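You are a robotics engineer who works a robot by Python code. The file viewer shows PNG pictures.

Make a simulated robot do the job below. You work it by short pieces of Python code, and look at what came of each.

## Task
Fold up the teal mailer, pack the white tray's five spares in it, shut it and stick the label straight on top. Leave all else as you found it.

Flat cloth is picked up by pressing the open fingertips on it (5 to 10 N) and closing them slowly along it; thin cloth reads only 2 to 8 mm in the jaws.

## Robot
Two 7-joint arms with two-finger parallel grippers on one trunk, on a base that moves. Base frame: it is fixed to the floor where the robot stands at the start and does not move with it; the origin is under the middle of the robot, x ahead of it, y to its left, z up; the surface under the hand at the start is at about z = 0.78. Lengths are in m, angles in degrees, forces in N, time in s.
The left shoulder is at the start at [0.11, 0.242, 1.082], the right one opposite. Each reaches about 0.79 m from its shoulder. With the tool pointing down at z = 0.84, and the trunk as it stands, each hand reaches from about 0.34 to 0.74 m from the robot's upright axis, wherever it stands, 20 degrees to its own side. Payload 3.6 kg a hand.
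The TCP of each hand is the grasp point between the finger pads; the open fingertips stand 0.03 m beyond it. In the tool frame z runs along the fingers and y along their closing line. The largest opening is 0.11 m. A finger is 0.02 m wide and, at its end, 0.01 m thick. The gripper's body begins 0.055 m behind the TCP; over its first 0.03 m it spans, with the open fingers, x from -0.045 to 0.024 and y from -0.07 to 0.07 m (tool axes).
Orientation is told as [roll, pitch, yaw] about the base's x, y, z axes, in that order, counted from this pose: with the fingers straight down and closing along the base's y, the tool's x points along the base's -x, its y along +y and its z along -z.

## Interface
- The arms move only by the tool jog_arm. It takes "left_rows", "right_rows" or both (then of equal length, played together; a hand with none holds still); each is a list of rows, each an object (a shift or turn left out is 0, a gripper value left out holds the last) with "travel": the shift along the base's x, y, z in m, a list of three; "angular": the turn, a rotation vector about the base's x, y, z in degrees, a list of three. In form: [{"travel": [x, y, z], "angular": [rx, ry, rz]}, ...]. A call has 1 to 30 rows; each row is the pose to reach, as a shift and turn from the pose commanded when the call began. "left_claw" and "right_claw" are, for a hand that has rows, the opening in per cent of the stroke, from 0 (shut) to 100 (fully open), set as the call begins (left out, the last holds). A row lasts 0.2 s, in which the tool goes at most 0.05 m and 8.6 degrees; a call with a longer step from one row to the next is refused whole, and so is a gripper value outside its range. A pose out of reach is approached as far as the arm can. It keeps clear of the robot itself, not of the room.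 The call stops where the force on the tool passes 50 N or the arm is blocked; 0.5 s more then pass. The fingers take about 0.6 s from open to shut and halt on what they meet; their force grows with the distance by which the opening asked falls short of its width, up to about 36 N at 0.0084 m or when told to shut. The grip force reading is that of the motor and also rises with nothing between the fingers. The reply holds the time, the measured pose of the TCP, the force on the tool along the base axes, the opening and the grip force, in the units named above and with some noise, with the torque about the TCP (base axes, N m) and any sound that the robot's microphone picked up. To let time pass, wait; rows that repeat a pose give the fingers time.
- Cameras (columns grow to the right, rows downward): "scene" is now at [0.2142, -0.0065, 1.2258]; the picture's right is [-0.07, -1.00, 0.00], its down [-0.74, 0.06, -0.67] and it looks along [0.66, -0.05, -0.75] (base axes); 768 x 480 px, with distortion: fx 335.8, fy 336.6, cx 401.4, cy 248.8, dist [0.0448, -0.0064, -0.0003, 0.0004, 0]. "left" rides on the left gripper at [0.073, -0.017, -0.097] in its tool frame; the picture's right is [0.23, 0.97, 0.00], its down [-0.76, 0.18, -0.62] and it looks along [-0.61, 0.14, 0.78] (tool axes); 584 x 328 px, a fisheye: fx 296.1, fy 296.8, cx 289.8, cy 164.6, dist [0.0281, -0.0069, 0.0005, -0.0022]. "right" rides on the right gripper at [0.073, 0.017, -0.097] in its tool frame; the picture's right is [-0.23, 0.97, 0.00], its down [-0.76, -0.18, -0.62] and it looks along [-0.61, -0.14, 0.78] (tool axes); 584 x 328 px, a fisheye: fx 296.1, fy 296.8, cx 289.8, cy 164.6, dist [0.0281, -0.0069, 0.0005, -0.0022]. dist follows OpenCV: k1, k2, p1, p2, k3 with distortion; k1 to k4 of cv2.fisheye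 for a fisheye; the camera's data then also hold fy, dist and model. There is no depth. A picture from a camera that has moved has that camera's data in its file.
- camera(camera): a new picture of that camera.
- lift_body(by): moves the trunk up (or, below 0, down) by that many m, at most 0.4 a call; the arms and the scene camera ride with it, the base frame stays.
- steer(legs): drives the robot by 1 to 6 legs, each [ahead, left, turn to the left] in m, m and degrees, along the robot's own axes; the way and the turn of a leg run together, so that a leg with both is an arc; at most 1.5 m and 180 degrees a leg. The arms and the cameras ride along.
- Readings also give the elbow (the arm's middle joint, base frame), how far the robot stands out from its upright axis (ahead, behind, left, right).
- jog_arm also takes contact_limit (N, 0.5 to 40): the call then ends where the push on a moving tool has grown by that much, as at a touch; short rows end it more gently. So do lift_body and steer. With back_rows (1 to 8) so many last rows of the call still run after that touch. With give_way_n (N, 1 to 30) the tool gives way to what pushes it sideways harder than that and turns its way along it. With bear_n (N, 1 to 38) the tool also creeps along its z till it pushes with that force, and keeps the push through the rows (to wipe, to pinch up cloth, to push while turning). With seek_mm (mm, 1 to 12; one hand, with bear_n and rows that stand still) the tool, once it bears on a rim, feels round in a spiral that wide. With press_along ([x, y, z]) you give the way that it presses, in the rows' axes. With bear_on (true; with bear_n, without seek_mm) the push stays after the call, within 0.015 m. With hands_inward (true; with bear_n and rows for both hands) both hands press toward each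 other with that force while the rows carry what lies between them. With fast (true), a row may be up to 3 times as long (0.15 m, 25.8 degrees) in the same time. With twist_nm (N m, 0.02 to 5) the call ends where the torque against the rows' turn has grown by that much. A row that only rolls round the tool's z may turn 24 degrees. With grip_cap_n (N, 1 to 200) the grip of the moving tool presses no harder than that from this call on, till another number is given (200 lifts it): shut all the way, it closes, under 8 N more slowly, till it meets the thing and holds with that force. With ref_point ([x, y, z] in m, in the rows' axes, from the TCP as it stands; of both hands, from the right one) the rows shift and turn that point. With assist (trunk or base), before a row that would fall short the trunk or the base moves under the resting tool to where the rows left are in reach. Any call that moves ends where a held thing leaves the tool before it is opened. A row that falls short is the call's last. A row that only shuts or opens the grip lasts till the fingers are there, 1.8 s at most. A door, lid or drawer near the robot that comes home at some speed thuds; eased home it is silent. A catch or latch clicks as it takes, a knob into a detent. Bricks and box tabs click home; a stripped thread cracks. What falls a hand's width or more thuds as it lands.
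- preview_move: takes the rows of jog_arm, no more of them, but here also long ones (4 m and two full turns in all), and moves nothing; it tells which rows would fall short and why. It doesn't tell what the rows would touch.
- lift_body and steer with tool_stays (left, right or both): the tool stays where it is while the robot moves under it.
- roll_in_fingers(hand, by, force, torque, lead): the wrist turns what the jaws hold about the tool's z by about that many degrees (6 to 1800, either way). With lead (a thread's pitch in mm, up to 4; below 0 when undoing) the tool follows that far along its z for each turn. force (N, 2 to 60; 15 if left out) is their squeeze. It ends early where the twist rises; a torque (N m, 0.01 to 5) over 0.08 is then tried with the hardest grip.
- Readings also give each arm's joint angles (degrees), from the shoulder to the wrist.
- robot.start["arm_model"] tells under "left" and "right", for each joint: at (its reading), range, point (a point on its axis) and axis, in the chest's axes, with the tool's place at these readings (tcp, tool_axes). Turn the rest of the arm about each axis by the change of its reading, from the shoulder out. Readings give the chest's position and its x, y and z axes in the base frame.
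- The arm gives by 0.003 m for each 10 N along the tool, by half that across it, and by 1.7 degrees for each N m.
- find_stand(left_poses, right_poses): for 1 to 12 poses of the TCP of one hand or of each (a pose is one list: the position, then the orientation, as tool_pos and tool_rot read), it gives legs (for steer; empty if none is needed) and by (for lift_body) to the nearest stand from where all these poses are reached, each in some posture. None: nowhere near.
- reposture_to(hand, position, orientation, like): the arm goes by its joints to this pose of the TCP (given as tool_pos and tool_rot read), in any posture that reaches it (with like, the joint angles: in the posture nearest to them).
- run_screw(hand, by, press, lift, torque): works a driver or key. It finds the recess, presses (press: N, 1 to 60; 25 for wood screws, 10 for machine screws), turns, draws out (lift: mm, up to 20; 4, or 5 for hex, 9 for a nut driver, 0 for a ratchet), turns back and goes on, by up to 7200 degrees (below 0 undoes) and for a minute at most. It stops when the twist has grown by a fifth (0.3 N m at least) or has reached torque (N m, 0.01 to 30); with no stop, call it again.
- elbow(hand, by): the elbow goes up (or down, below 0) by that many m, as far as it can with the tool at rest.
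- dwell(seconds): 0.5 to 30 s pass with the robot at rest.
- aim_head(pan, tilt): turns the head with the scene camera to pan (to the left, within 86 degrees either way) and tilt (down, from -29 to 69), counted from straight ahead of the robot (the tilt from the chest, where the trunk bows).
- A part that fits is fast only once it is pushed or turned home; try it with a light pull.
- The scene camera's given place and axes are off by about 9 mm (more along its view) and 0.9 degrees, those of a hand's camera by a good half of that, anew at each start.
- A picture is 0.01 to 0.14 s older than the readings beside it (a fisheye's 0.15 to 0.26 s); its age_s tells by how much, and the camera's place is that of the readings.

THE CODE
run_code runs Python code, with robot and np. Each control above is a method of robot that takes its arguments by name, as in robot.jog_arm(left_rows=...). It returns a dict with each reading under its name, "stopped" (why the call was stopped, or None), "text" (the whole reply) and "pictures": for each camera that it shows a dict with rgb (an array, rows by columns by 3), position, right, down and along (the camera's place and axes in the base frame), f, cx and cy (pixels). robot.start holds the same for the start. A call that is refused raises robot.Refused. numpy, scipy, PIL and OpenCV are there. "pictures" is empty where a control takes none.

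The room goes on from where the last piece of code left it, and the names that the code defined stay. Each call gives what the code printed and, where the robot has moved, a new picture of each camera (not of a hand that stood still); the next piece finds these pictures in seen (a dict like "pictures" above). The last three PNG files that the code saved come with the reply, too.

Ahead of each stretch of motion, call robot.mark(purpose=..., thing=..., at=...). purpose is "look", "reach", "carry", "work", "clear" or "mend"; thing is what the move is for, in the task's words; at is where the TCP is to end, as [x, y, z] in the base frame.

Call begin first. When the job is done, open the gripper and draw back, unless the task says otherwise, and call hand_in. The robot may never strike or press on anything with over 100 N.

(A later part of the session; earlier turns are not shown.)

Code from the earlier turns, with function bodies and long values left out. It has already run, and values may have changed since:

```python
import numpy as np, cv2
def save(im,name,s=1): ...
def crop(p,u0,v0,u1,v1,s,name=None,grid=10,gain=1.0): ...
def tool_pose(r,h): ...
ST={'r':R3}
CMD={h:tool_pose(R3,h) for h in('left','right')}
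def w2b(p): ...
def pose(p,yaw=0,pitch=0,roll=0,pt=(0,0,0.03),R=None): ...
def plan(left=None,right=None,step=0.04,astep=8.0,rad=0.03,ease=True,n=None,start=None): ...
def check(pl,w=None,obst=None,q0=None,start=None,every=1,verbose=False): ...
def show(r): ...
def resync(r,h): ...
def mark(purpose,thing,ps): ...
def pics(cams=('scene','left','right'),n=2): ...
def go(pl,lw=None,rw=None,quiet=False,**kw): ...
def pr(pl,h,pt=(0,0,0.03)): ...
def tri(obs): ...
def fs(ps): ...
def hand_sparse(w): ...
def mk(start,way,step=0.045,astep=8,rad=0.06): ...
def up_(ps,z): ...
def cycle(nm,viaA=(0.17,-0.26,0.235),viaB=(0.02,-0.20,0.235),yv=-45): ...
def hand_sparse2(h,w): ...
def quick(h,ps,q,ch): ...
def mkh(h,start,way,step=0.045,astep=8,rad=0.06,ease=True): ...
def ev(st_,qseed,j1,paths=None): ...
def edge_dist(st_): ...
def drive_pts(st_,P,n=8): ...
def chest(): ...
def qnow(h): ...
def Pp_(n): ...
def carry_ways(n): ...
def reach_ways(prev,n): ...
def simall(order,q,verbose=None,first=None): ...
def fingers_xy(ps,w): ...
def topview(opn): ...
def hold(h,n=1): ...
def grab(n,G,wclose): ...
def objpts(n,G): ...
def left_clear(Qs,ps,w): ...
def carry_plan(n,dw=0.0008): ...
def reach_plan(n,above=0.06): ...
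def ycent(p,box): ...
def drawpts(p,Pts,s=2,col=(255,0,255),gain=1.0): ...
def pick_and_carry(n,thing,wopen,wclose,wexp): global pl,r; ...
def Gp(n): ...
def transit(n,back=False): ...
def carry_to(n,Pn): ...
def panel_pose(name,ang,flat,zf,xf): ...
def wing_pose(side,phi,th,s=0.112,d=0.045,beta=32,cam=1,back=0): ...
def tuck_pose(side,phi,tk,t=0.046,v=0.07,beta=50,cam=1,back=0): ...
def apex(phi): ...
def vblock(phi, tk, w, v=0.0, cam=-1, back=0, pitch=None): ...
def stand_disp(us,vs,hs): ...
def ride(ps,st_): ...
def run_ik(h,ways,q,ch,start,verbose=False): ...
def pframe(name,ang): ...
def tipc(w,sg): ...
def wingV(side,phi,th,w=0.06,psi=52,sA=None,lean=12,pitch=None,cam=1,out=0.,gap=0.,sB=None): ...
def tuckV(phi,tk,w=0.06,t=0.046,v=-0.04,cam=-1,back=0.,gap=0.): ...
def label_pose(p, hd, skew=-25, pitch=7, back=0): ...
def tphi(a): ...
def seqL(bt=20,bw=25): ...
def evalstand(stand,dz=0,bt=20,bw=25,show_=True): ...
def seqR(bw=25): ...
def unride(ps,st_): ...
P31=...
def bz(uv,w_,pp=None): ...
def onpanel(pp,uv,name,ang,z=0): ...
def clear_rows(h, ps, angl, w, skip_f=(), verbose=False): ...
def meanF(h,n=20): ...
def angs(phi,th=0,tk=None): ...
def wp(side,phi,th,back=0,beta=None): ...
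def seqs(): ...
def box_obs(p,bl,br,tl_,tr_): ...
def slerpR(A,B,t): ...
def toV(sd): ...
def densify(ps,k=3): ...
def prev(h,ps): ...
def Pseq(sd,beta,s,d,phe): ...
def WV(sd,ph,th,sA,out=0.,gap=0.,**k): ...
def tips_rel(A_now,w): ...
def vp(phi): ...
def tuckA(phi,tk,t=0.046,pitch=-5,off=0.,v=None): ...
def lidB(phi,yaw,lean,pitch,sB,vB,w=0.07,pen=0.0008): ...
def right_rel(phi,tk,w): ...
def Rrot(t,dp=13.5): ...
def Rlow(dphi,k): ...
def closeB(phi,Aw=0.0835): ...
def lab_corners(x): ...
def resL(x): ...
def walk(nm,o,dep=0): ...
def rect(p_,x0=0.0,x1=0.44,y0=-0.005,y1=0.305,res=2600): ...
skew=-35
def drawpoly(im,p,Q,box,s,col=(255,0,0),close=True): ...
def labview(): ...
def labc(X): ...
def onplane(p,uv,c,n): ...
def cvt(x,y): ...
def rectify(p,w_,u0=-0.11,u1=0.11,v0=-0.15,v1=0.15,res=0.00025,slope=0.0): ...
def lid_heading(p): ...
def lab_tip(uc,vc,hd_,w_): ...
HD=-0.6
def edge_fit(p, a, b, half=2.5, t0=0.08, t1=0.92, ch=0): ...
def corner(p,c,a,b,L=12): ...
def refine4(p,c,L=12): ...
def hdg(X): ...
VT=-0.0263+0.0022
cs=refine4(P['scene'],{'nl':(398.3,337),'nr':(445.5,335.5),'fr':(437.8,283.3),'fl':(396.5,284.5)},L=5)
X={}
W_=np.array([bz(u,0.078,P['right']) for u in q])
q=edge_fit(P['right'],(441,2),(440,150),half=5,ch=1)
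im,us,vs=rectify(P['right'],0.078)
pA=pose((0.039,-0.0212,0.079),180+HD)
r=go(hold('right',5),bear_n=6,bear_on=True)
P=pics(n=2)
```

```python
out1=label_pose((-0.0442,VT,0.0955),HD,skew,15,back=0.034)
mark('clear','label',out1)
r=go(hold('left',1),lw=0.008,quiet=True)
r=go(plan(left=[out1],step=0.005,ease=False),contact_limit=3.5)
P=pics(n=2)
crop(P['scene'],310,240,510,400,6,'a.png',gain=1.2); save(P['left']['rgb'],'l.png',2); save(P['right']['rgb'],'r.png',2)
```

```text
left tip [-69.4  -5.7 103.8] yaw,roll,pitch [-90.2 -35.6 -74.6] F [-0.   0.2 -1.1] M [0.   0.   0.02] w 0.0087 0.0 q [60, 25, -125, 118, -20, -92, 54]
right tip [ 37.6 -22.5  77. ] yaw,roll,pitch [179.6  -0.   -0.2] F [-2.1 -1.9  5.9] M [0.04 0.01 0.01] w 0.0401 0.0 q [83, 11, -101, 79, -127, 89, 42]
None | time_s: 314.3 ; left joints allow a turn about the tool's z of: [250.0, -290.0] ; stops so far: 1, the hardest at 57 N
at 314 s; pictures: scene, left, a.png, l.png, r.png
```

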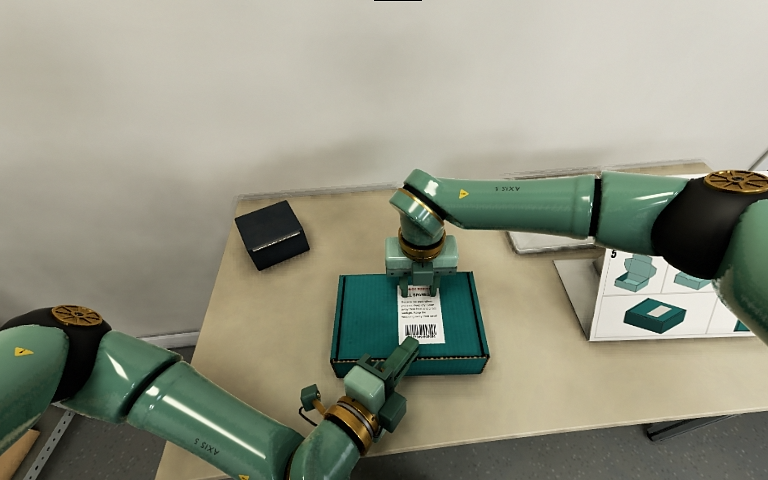

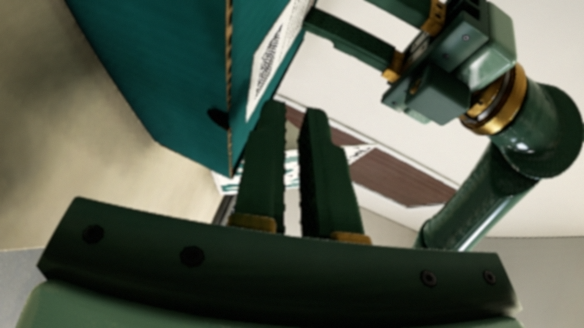

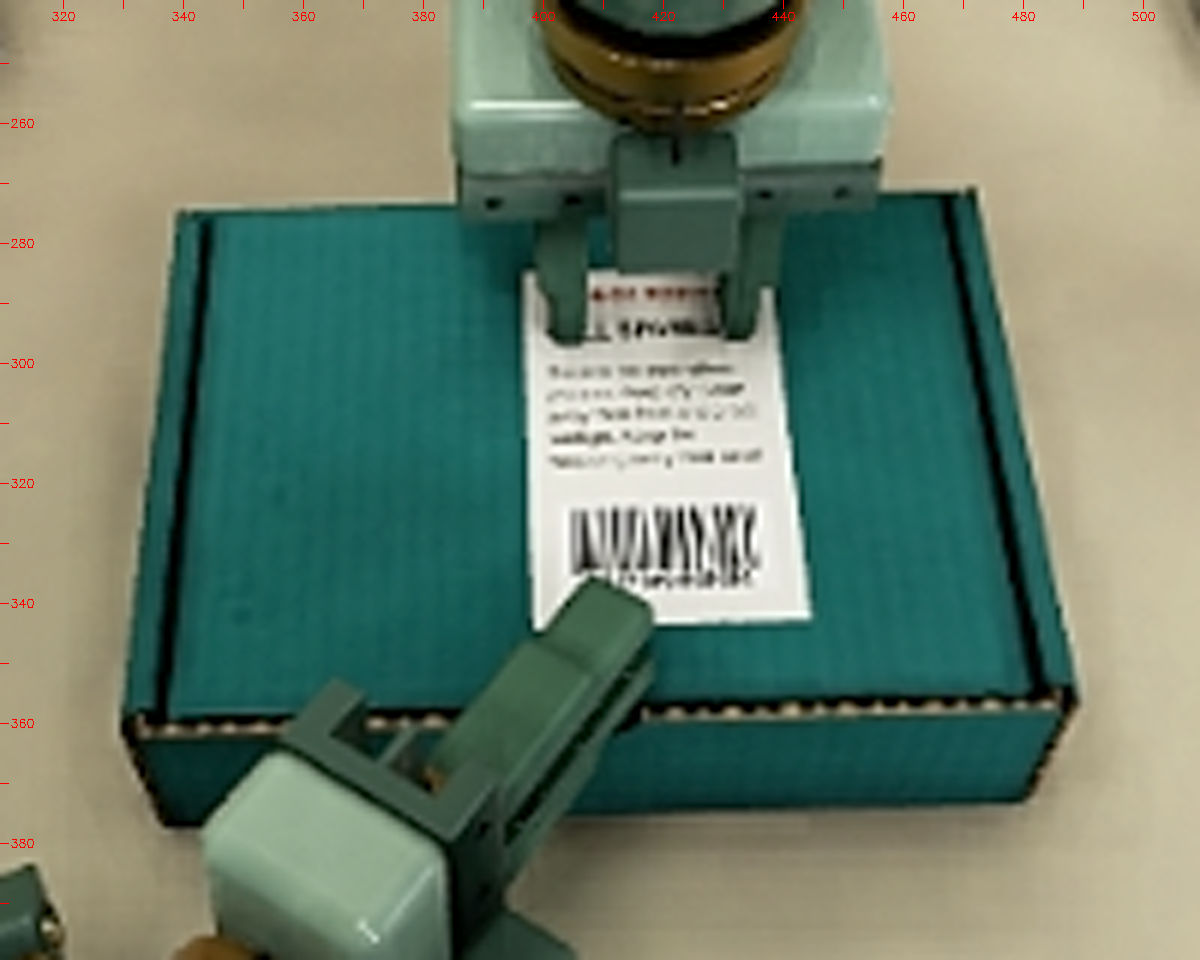

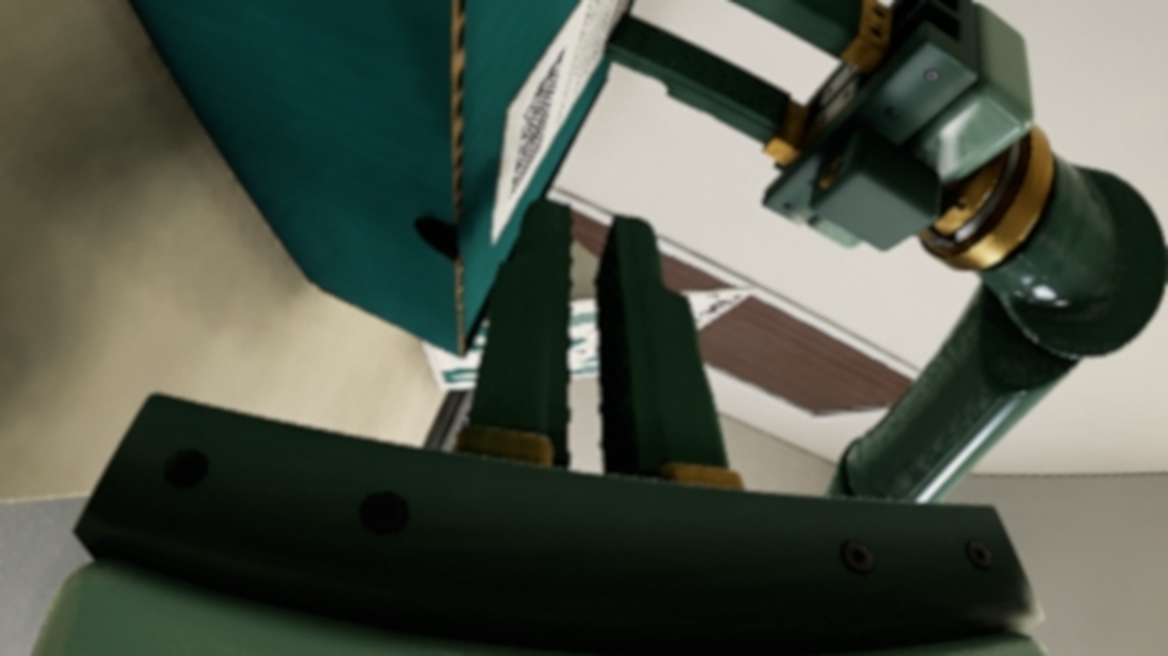

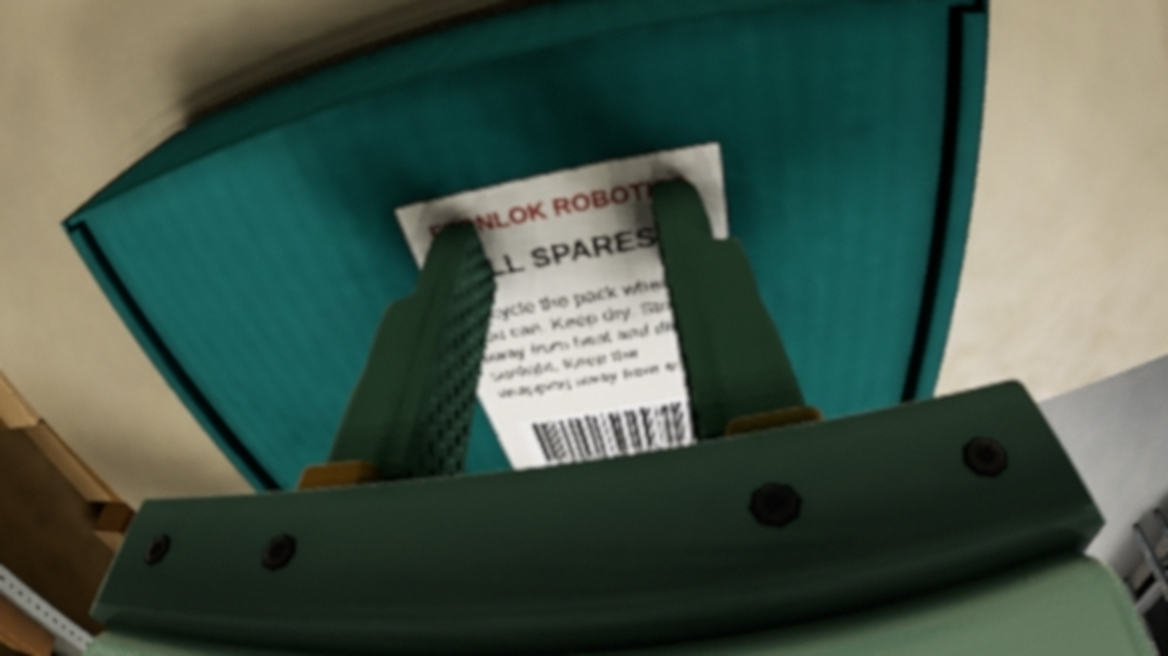

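```python
lc1=label_pose((-0.105,0.06,0.13),HD+3,skew,17)
lc2=label_pose((-0.105,0.16,0.165),HD+8,skew,20)
print(prev('left',[lc1,lc2]))
cur=tool_pose(ST['r'],'right')
def hop(u0,u1,w1): return [pose((u0-0.003,-0.0212,0.089),180+HD),pose((u1+0.003,-0.0212,0.089),180+HD),pose((u1,-0.0212,w1),180+HD)]
pl=plan(left=[lc1],right=hop(0.039,0.0,0.0785),step=0.02,rad=0.006)
pr(pl,'right'); check(pl); print(clear_rows('left',pl['left'],[angs(0,88,88)]*len(pl['left']),0.009))
```

```text
every row is in reach
[ 37.5 -21.9  81.8] [179.4   0.    0. ]
[ 30.2 -21.2  89. ] [179.4   0.    0. ]
[ 18.8 -21.2  89. ] [179.4   0.    0. ]
[  7.3 -21.2  88.9] [179.4   0.    0. ]
[  1.3 -21.2  82.9] [179.4   0.    0. ]
[  0.  -21.2  78.5] [179.4   0.    0. ]
6 rows {'l_ik': (-0.0, 5), 'l_low': (0.066, 0), 'r_ik': (-0.0, 5), 'board': (0.187, 0), 'r_low': (0.166, 5), 'hands': (0.076, 0)} {'left': [59, 37, -128, 132, -23, -98, 54], 'right': [83, 14, -101, 89, -130, 90, 49]}
{'fing': (0.0113, 0), 'body': (0.047, 0)}
at 314 s; pictures: scene
```

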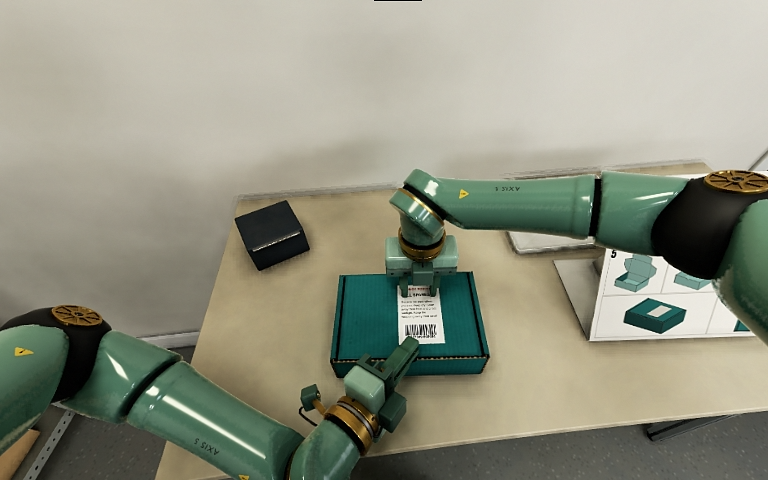

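```python
resync(ST['r'],'right')
pl=plan(left=[lc1],right=hop(0.039,0.0,0.0785),step=0.02,rad=0.006)
mark('work','label',pose((0,-0.0212,0.075),180+HD))
r=go(pl)
r=go(hold('right',5),bear_n=6.5)
P=pics(n=2)
crop(P['scene'],310,240,510,400,6,'a.png',gain=1.2); save(P['left']['rgb'],'l.png',2); save(P['right']['rgb'],'r.png',2)
```

```text
left tip [-103.9   59.2  130.1] yaw,roll,pitch [-89.2 -33.  -73.1] F [-0.8  0.2  0. ] M [-0.03 -0.01  0.01] w 0.0087 0.1 q [60, 37, -129, 132, -22, -98, 54]
right tip [  1.2 -21.4  77.8] yaw,roll,pitch [ 1.796e+02 -1.000e-01 -2.000e-01] F [-0.3 -0.5 -1.1] M [0.   0.01 0.  ] w 0.0405 0.1 q [83, 14, -102, 89, -130, 90, 49]
None | time_s: 315.9 ; left joints allow a turn about the tool's z of: [250.0, -300.0] ; right joints allow a turn about the tool's z of: [140.0, -230.0] ; stops so far: 1, the hardest at 57 N
left tip [-103.8   58.7  130. ] yaw,roll,pitch [-89.1 -33.  -73.2] F [-0.1  0.3 -1.4] M [ 0.01 -0.    0.  ] w 0.0087 0.1 q [60, 36, -129, 132, -22, -98, 54]
right tip [  2.  -21.1  74.3] yaw,roll,pitch [179.6  -0.   -0.3] F [ 1.7 -1.6  5.3] M [ 0.04 -0.07 -0.01] w 0.0401 0.2 q [83, 14, -102, 89, -130, 90, 49]
None | time_s: 317.0 ; right joints allow a turn about the tool's z of: [140.0, -230.0] ; stops so far: 1, the hardest at 57 N
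at 317 s; pictures: scene, right, left, a.png, l.png, r.png
```

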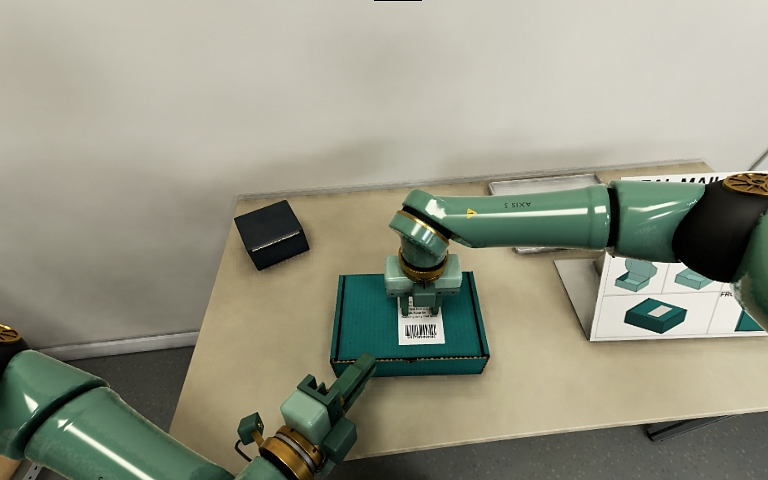

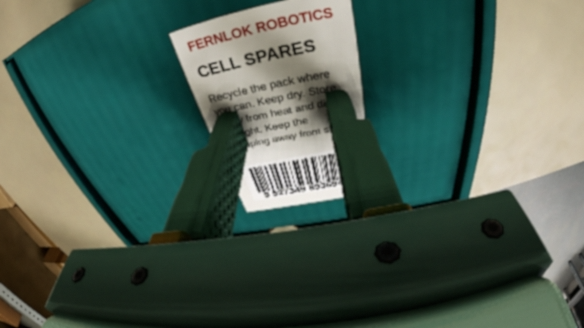

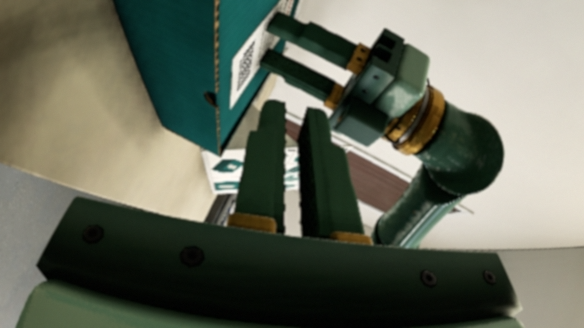

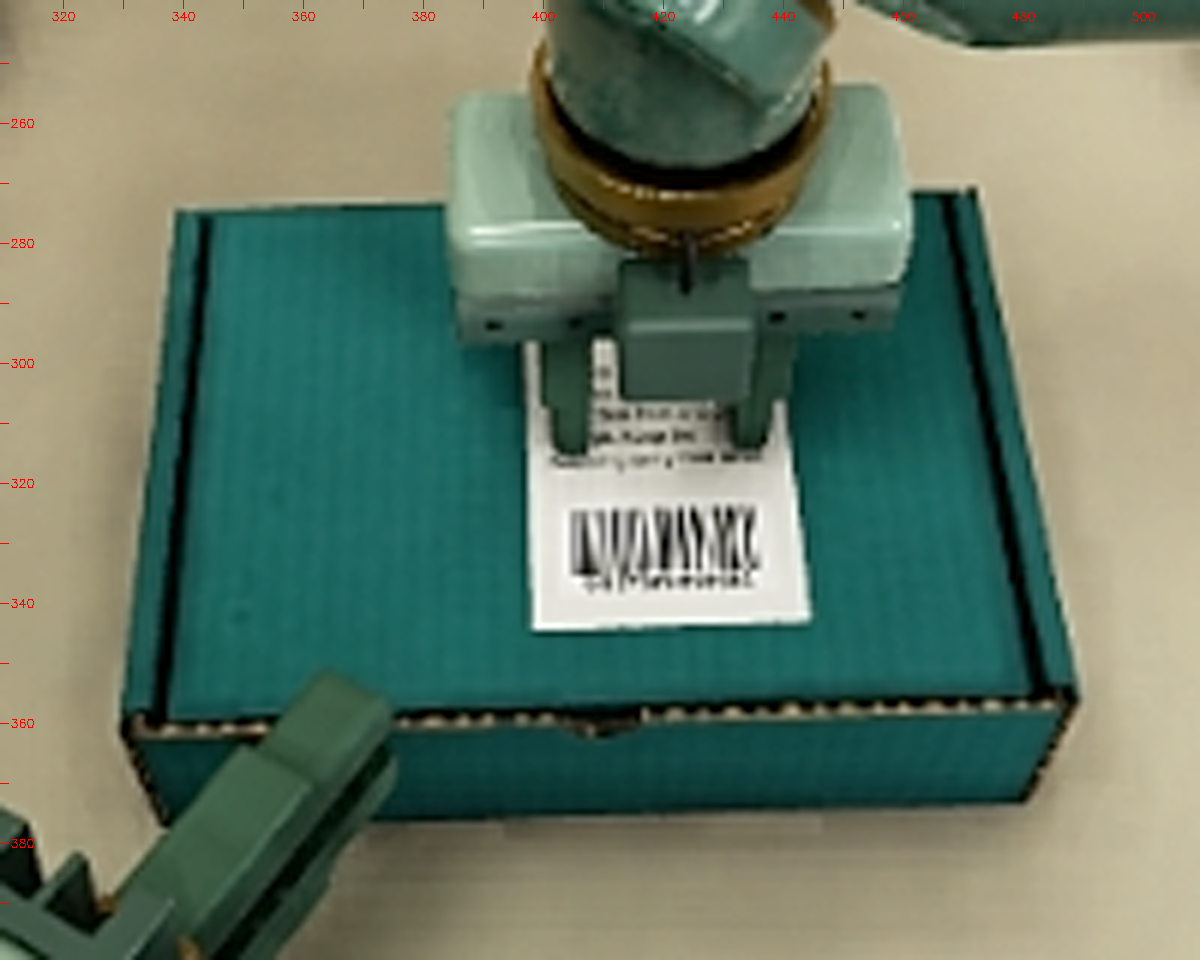

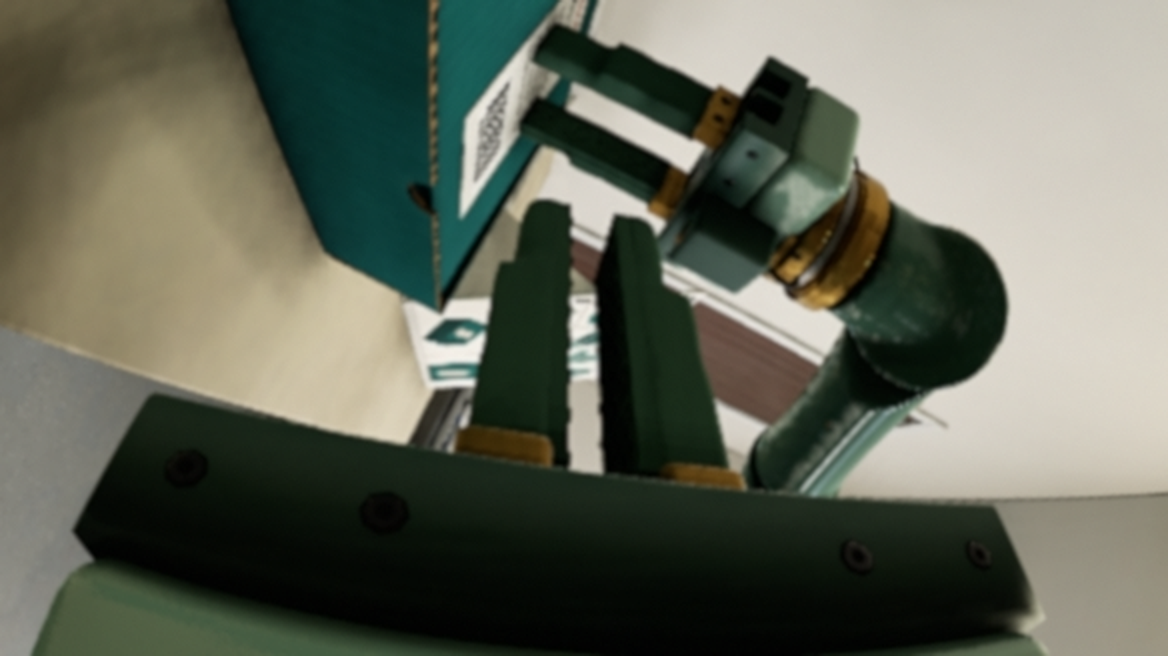

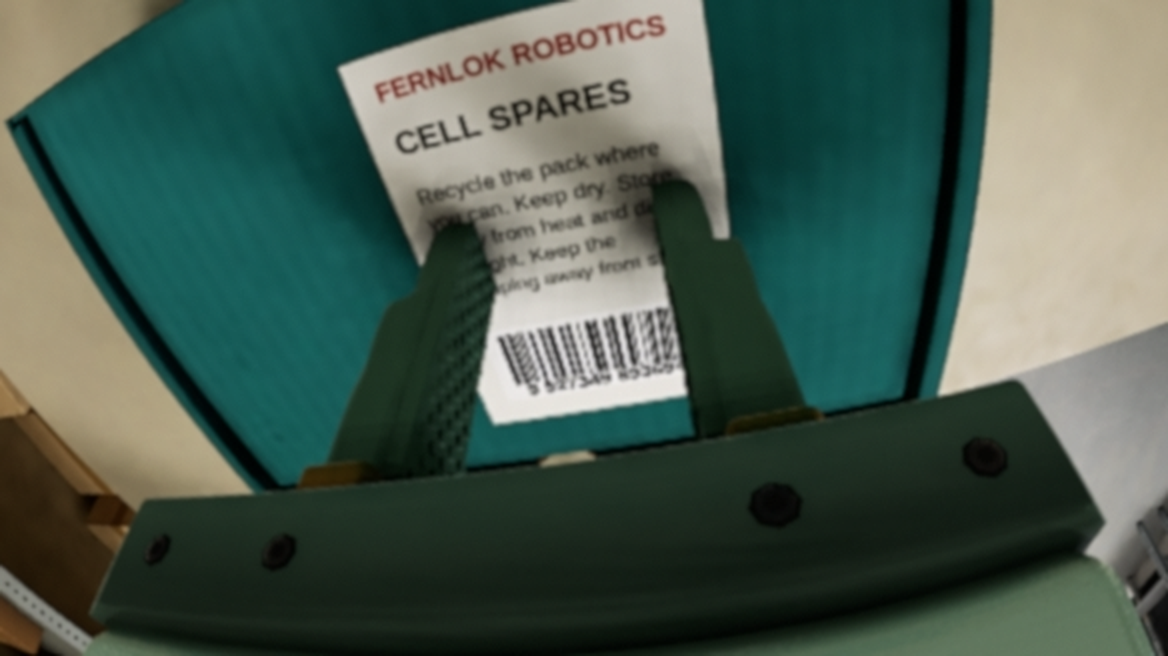

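```python
pl=plan(left=[lc2],right=[pose((-0.002,-0.0212,0.086),180+HD),pose((-0.037,-0.0212,0.086),180+HD),pose((-0.040,-0.0212,0.076),180+HD)],step=0.022,rad=0.006)
check(pl,w={'left':0.06}); c=clear_rows('left',pl['left'],[angs(0,88,88)]*len(pl['left']),0.06); print(c)
if c['fing'][0]>0.01:
    mark('work','label',pose((-0.040,-0.0212,0.072),180+HD))
    r=go(pl,lw=0.06)
    r=go(hold('right',5),bear_n=6.5)
    P=pics(n=2)
    crop(P['scene'],310,240,510,400,6,'a.png',gain=1.2); save(P['left']['rgb'],'l.png',2); save(P['right']['rgb'],'r.png',2)
```

```text
7 rows {'l_ik': (-0.008, 6), 'l_low': (0.096, 0), 'r_ik': (-0.0, 6), 'board': (0.188, 0), 'r_low': (0.164, 6), 'hands': (0.075, 0)} {'left': [67, 59, -136, 143, -32, -90, 55], 'right': [82, 16, -103, 99, -133, 91, 57]}
{'fing': (0.0344, 0), 'body': (0.0963, 0)}
left tip [-103.7  158.7  163.3] yaw,roll,pitch [-87.2 -28.2 -71.2] F [ 0.2 -0.1 -0.1] M [-0.02  0.03  0.03] w 0.0601 0.1 q [57, 63, -124, 144, -35, -82, 48]
right tip [-40.  -22.6  76.1] yaw,roll,pitch [ 1.796e+02 -1.000e-01 -1.000e-01] F [-0.6  0.2 -0.4] M [ 0.02 -0.01  0.02] w 0.0404 0.1 q [82, 16, -103, 99, -133, 91, 57]
None | time_s: 318.9 ; left joints allow a turn about the tool's z of: [0.0, 0.0] ; right joints allow a turn about the tool's z of: [130.0, -240.0] ; stops so far: 1, the hardest at 57 N
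left tip [-105.4  159.7  162.8] yaw,roll,pitch [-87.2 -28.2 -71.2] F [-0.6  0.1 -0.3] M [0.05 0.02 0.  ] w 0.0601 0.0 q [57, 63, -124, 144, -35, -82, 48]
right tip [-40.3 -21.   74. ] yaw,roll,pitch [ 1.796e+02 -1.000e-01 -4.000e-01] F [ 0.5 -1.1  5.4] M [ 0.01 -0.06  0.01] w 0.04 0.0 q [82, 16, -103, 99, -134, 91, 57]
None | time_s: 320.3 ; right joints allow a turn about the tool's z of: [130.0, -240.0] ; stops so far: 1, the hardest at 57 N
at 320 s; pictures: scene, right, left, a.png, l.png, r.png
```

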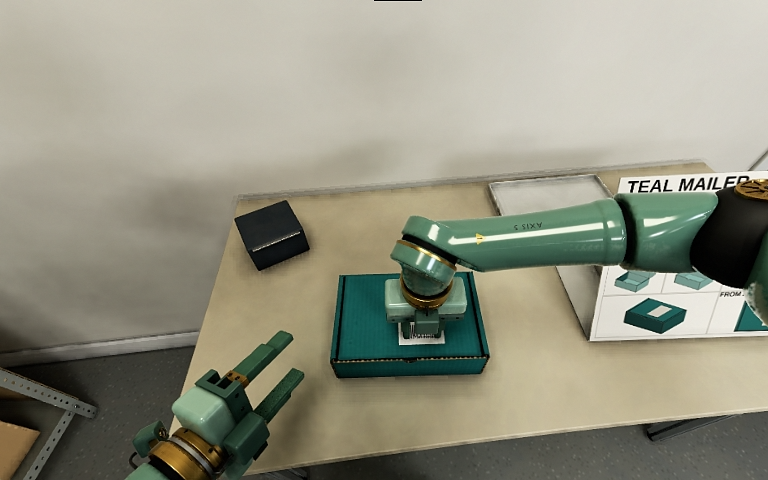

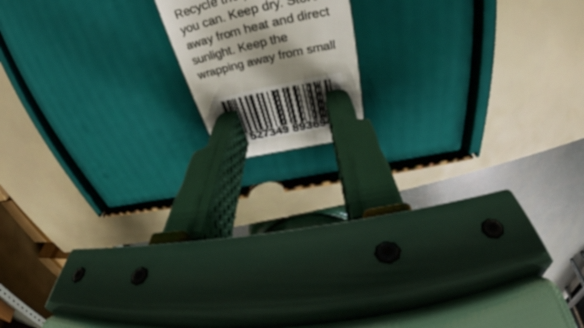

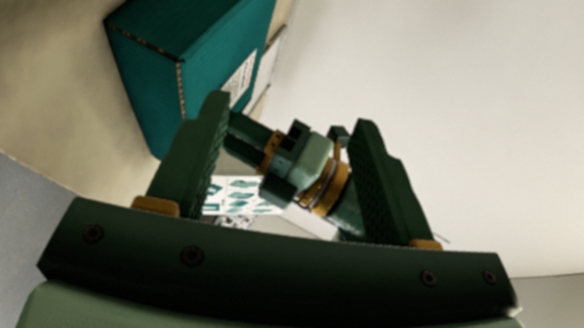

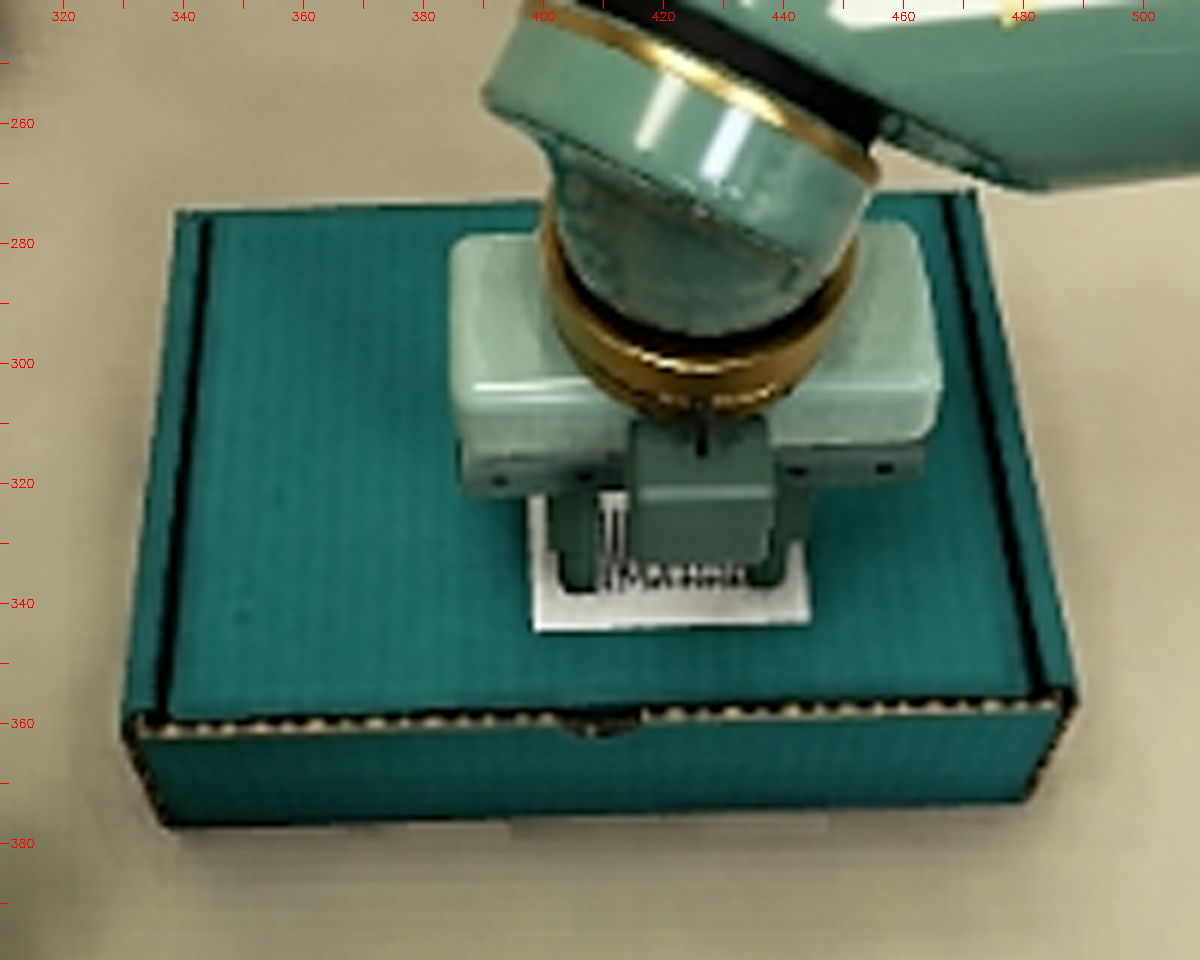

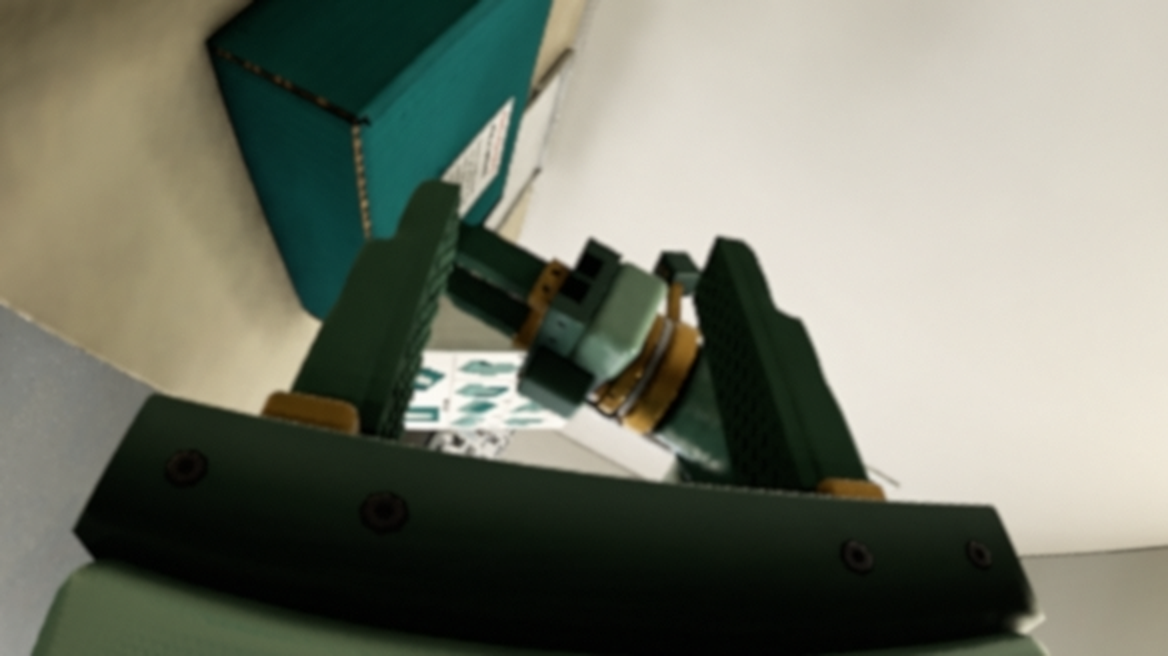

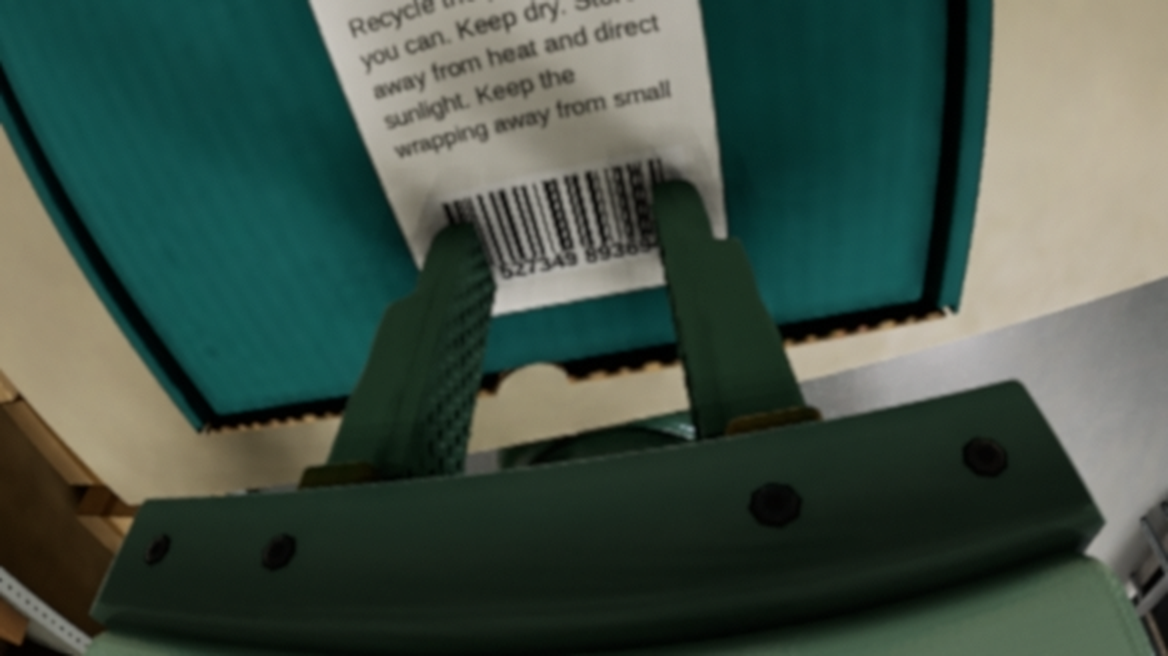

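```python
endR=pose((-0.01,-0.14,0.21),180+HD)
print(prev('right',[pose((-0.04,-0.0212,0.10),180+HD),endR]))
q_,m_,_=run_ik('right',[pose((-0.04,-0.0212,0.10),180+HD),endR],np.array(ST['r']['right_joint angles']),chest(),CMD['right']); print(m_)
if m_['B'][0]>0.05:
    mark('clear','mailer',endR)
    r=go(plan(right=[pose((-0.04,-0.0212,0.10),180+HD)],step=0.03),quiet=True)
    r=go(plan(right=[pose((-0.036,-0.04,0.145),180+HD),endR],step=0.035),rw=0.09)
    P=pics(n=4)
    crop(P['scene'],310,240,510,400,6,'a.png',gain=1.2); save(P['left']['rgb'],'l.png',2); save(P['right']['rgb'],'r.png',2)
```

```text
every row is in reach
{'ik': (np.float64(-0.0), 0), 'lim': (33, 0, 4), 'B': (0.196, 0), 'q5': (93, 0), 'dq': (-5, 1), 'tor': (0.205, 0), 'low': (0.235, 0)}
left tip [-105.1  159.8  162.9] yaw,roll,pitch [-87.2 -28.2 -71.2] F [ 0.7 -0.3 -0.5] M [-0.03 -0.02  0.01] w 0.0601 0.0 q [57, 63, -124, 144, -35, -82, 48]
right tip [  -7.6 -141.9  208.6] yaw,roll,pitch [179.5  -0.   -0.2] F [-0.8  0.2 -0.4] M [-0.   -0.01 -0.02] w 0.09 0.1 q [99, 37, -98, 110, -121, 100, 39]
None | time_s: 323.3 ; right joints allow a turn about the tool's z of: [160.0, -210.0] ; stops so far: 1, the hardest at 57 N
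at 323 s; pictures: scene, right, a.png, l.png, r.png
```

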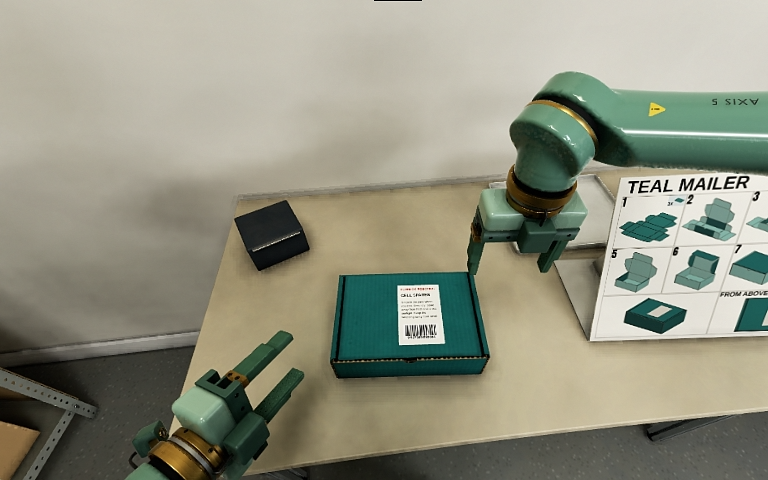

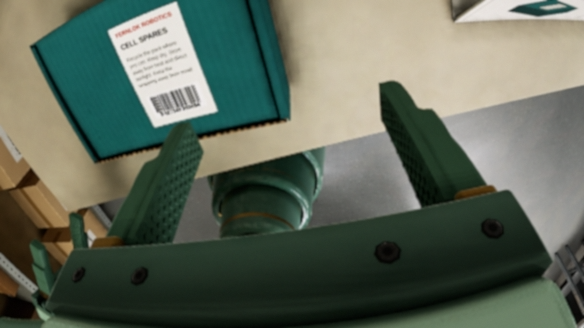

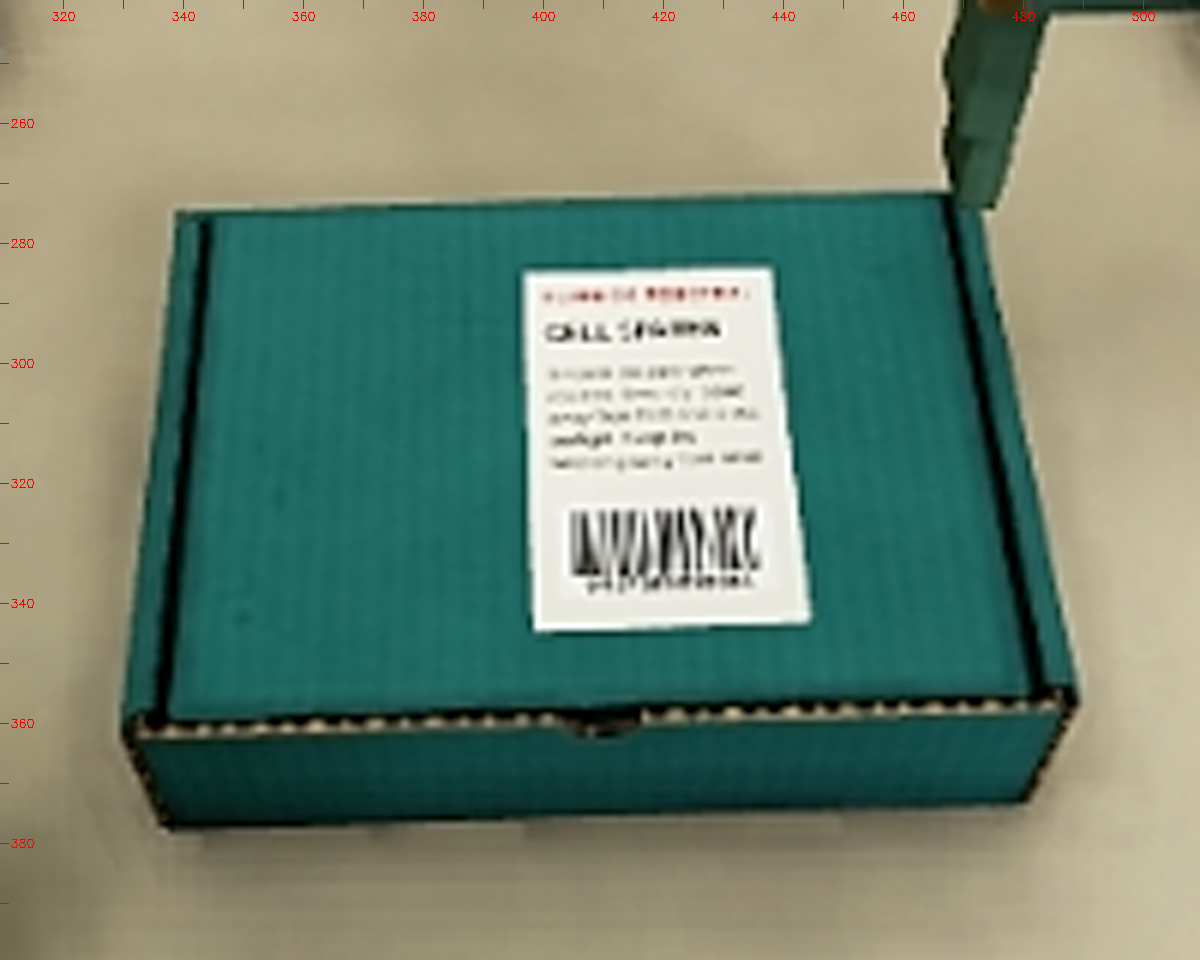

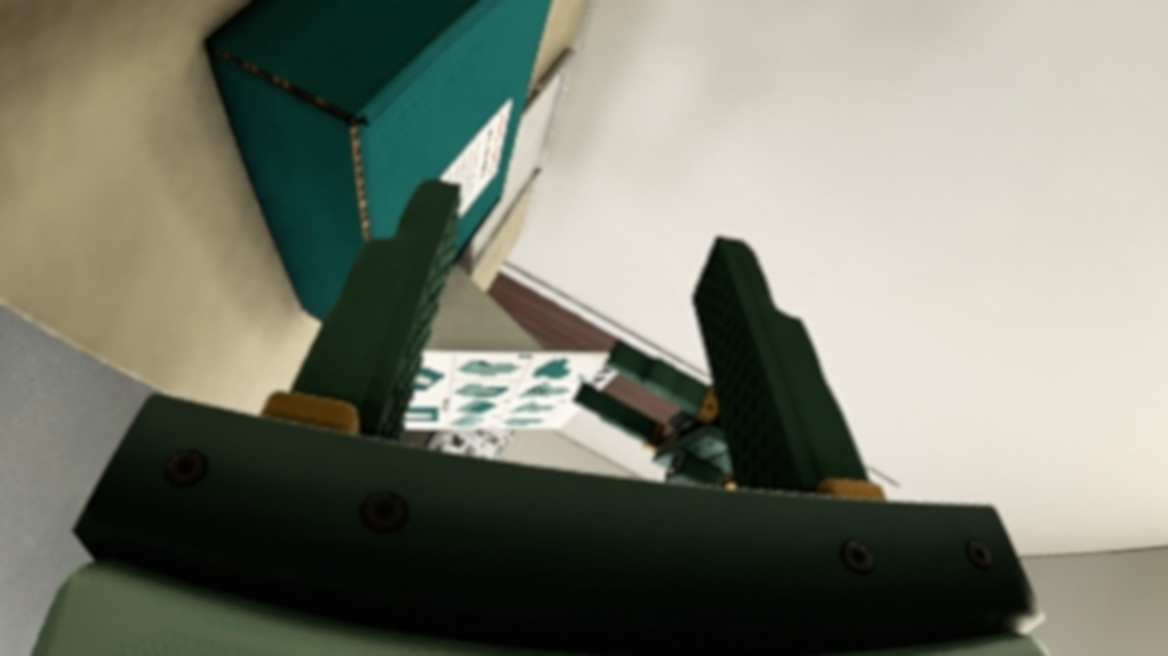

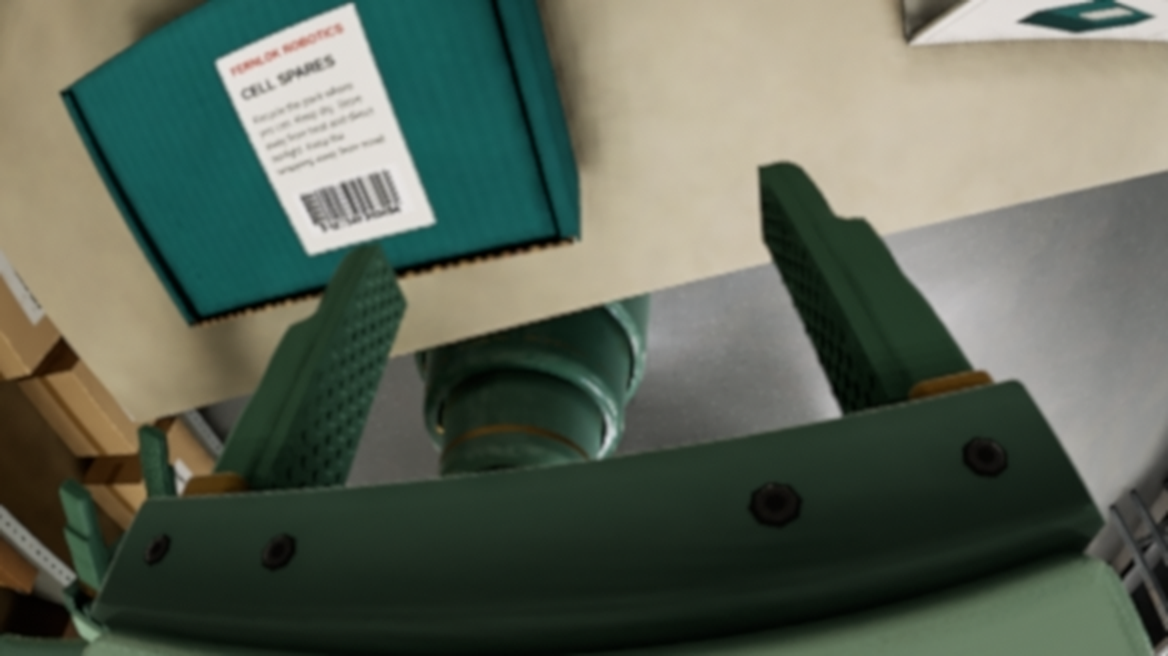

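```python
Pa=P
r=robot.dwell(seconds=3); print(r['text'][-200:])
P=pics(n=4)
c0={'nl':(398.3,344.6),'nr':(444.3,343),'fr':(438,284),'fl':(396.5,284.7)}
for PP in (Pa,P):
    cs=refine4(PP['scene'],c0,L=25); cr=refine4(PP['right'],{'nl':(155,127),'nr':(217.5,111),'fr':(176,1.5),'fl':(107.5,29.5)},L=16)
    X={k:w2b(tri([(PP['scene'],cs[k]),(PP['right'],cr[k])])[0]).ravel() for k in cs}
    print({k:v.round(4).tolist() for k,v in X.items()}); hdg(X); print(lid_heading(PP['scene'])[0])
im,us,vs=rectify(P['scene'],0.075,slope=0.02); save(im,'a.png')
save(np.hstack([crop(P31['scene'],220,185,330,285,6),crop(P['scene'],220,185,330,285,6)]),'b.png')
```

```text
chest position: [0.0851, -0.1809, 1.2396]
chest axes: [[0.9622, 0.2512, -0.1049], [-0.2526, 0.9676, -0.0001], [0.1014, 0.0265, 0.9945]]
head pan, tilt: [0.1, 50.0]
stops so far: 1, the hardest at 57 N
{'nl': [-0.058, 0.0184, 0.0725], 'nr': [-0.0588, -0.0584, 0.0716], 'fr': [0.0569, -0.0596, 0.0735], 'fl': [0.0578, 0.0177, 0.0751]}
left -0.38 right -0.6 near -0.61 far -0.66 centre [-0.0005 -0.0205  0.0732]
{'L': (np.float64(-0.45), np.float64(0.1165)), 'R': (np.float64(-0.91), np.float64(-0.1172)), 'back': (np.float64(-0.64), np.float64(0.0815))}
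{'nl': [-0.0576, 0.0185, 0.0721], 'nr': [-0.0585, -0.0584, 0.0712], 'fr': [0.0572, -0.0596, 0.0733], 'fl': [0.0582, 0.0178, 0.0748]}
left -0.35 right -0.62 near -0.66 far -0.76 centre [-0.0002 -0.0204  0.0729]
{'L': (np.float64(-0.5), np.float64(0.1164)), 'R': (np.float64(-0.94), np.float64(-0.1173)), 'back': (np.float64(-0.64), np.float64(0.0815))}
at 326 s; pictures: scene, a.png, b.png
```

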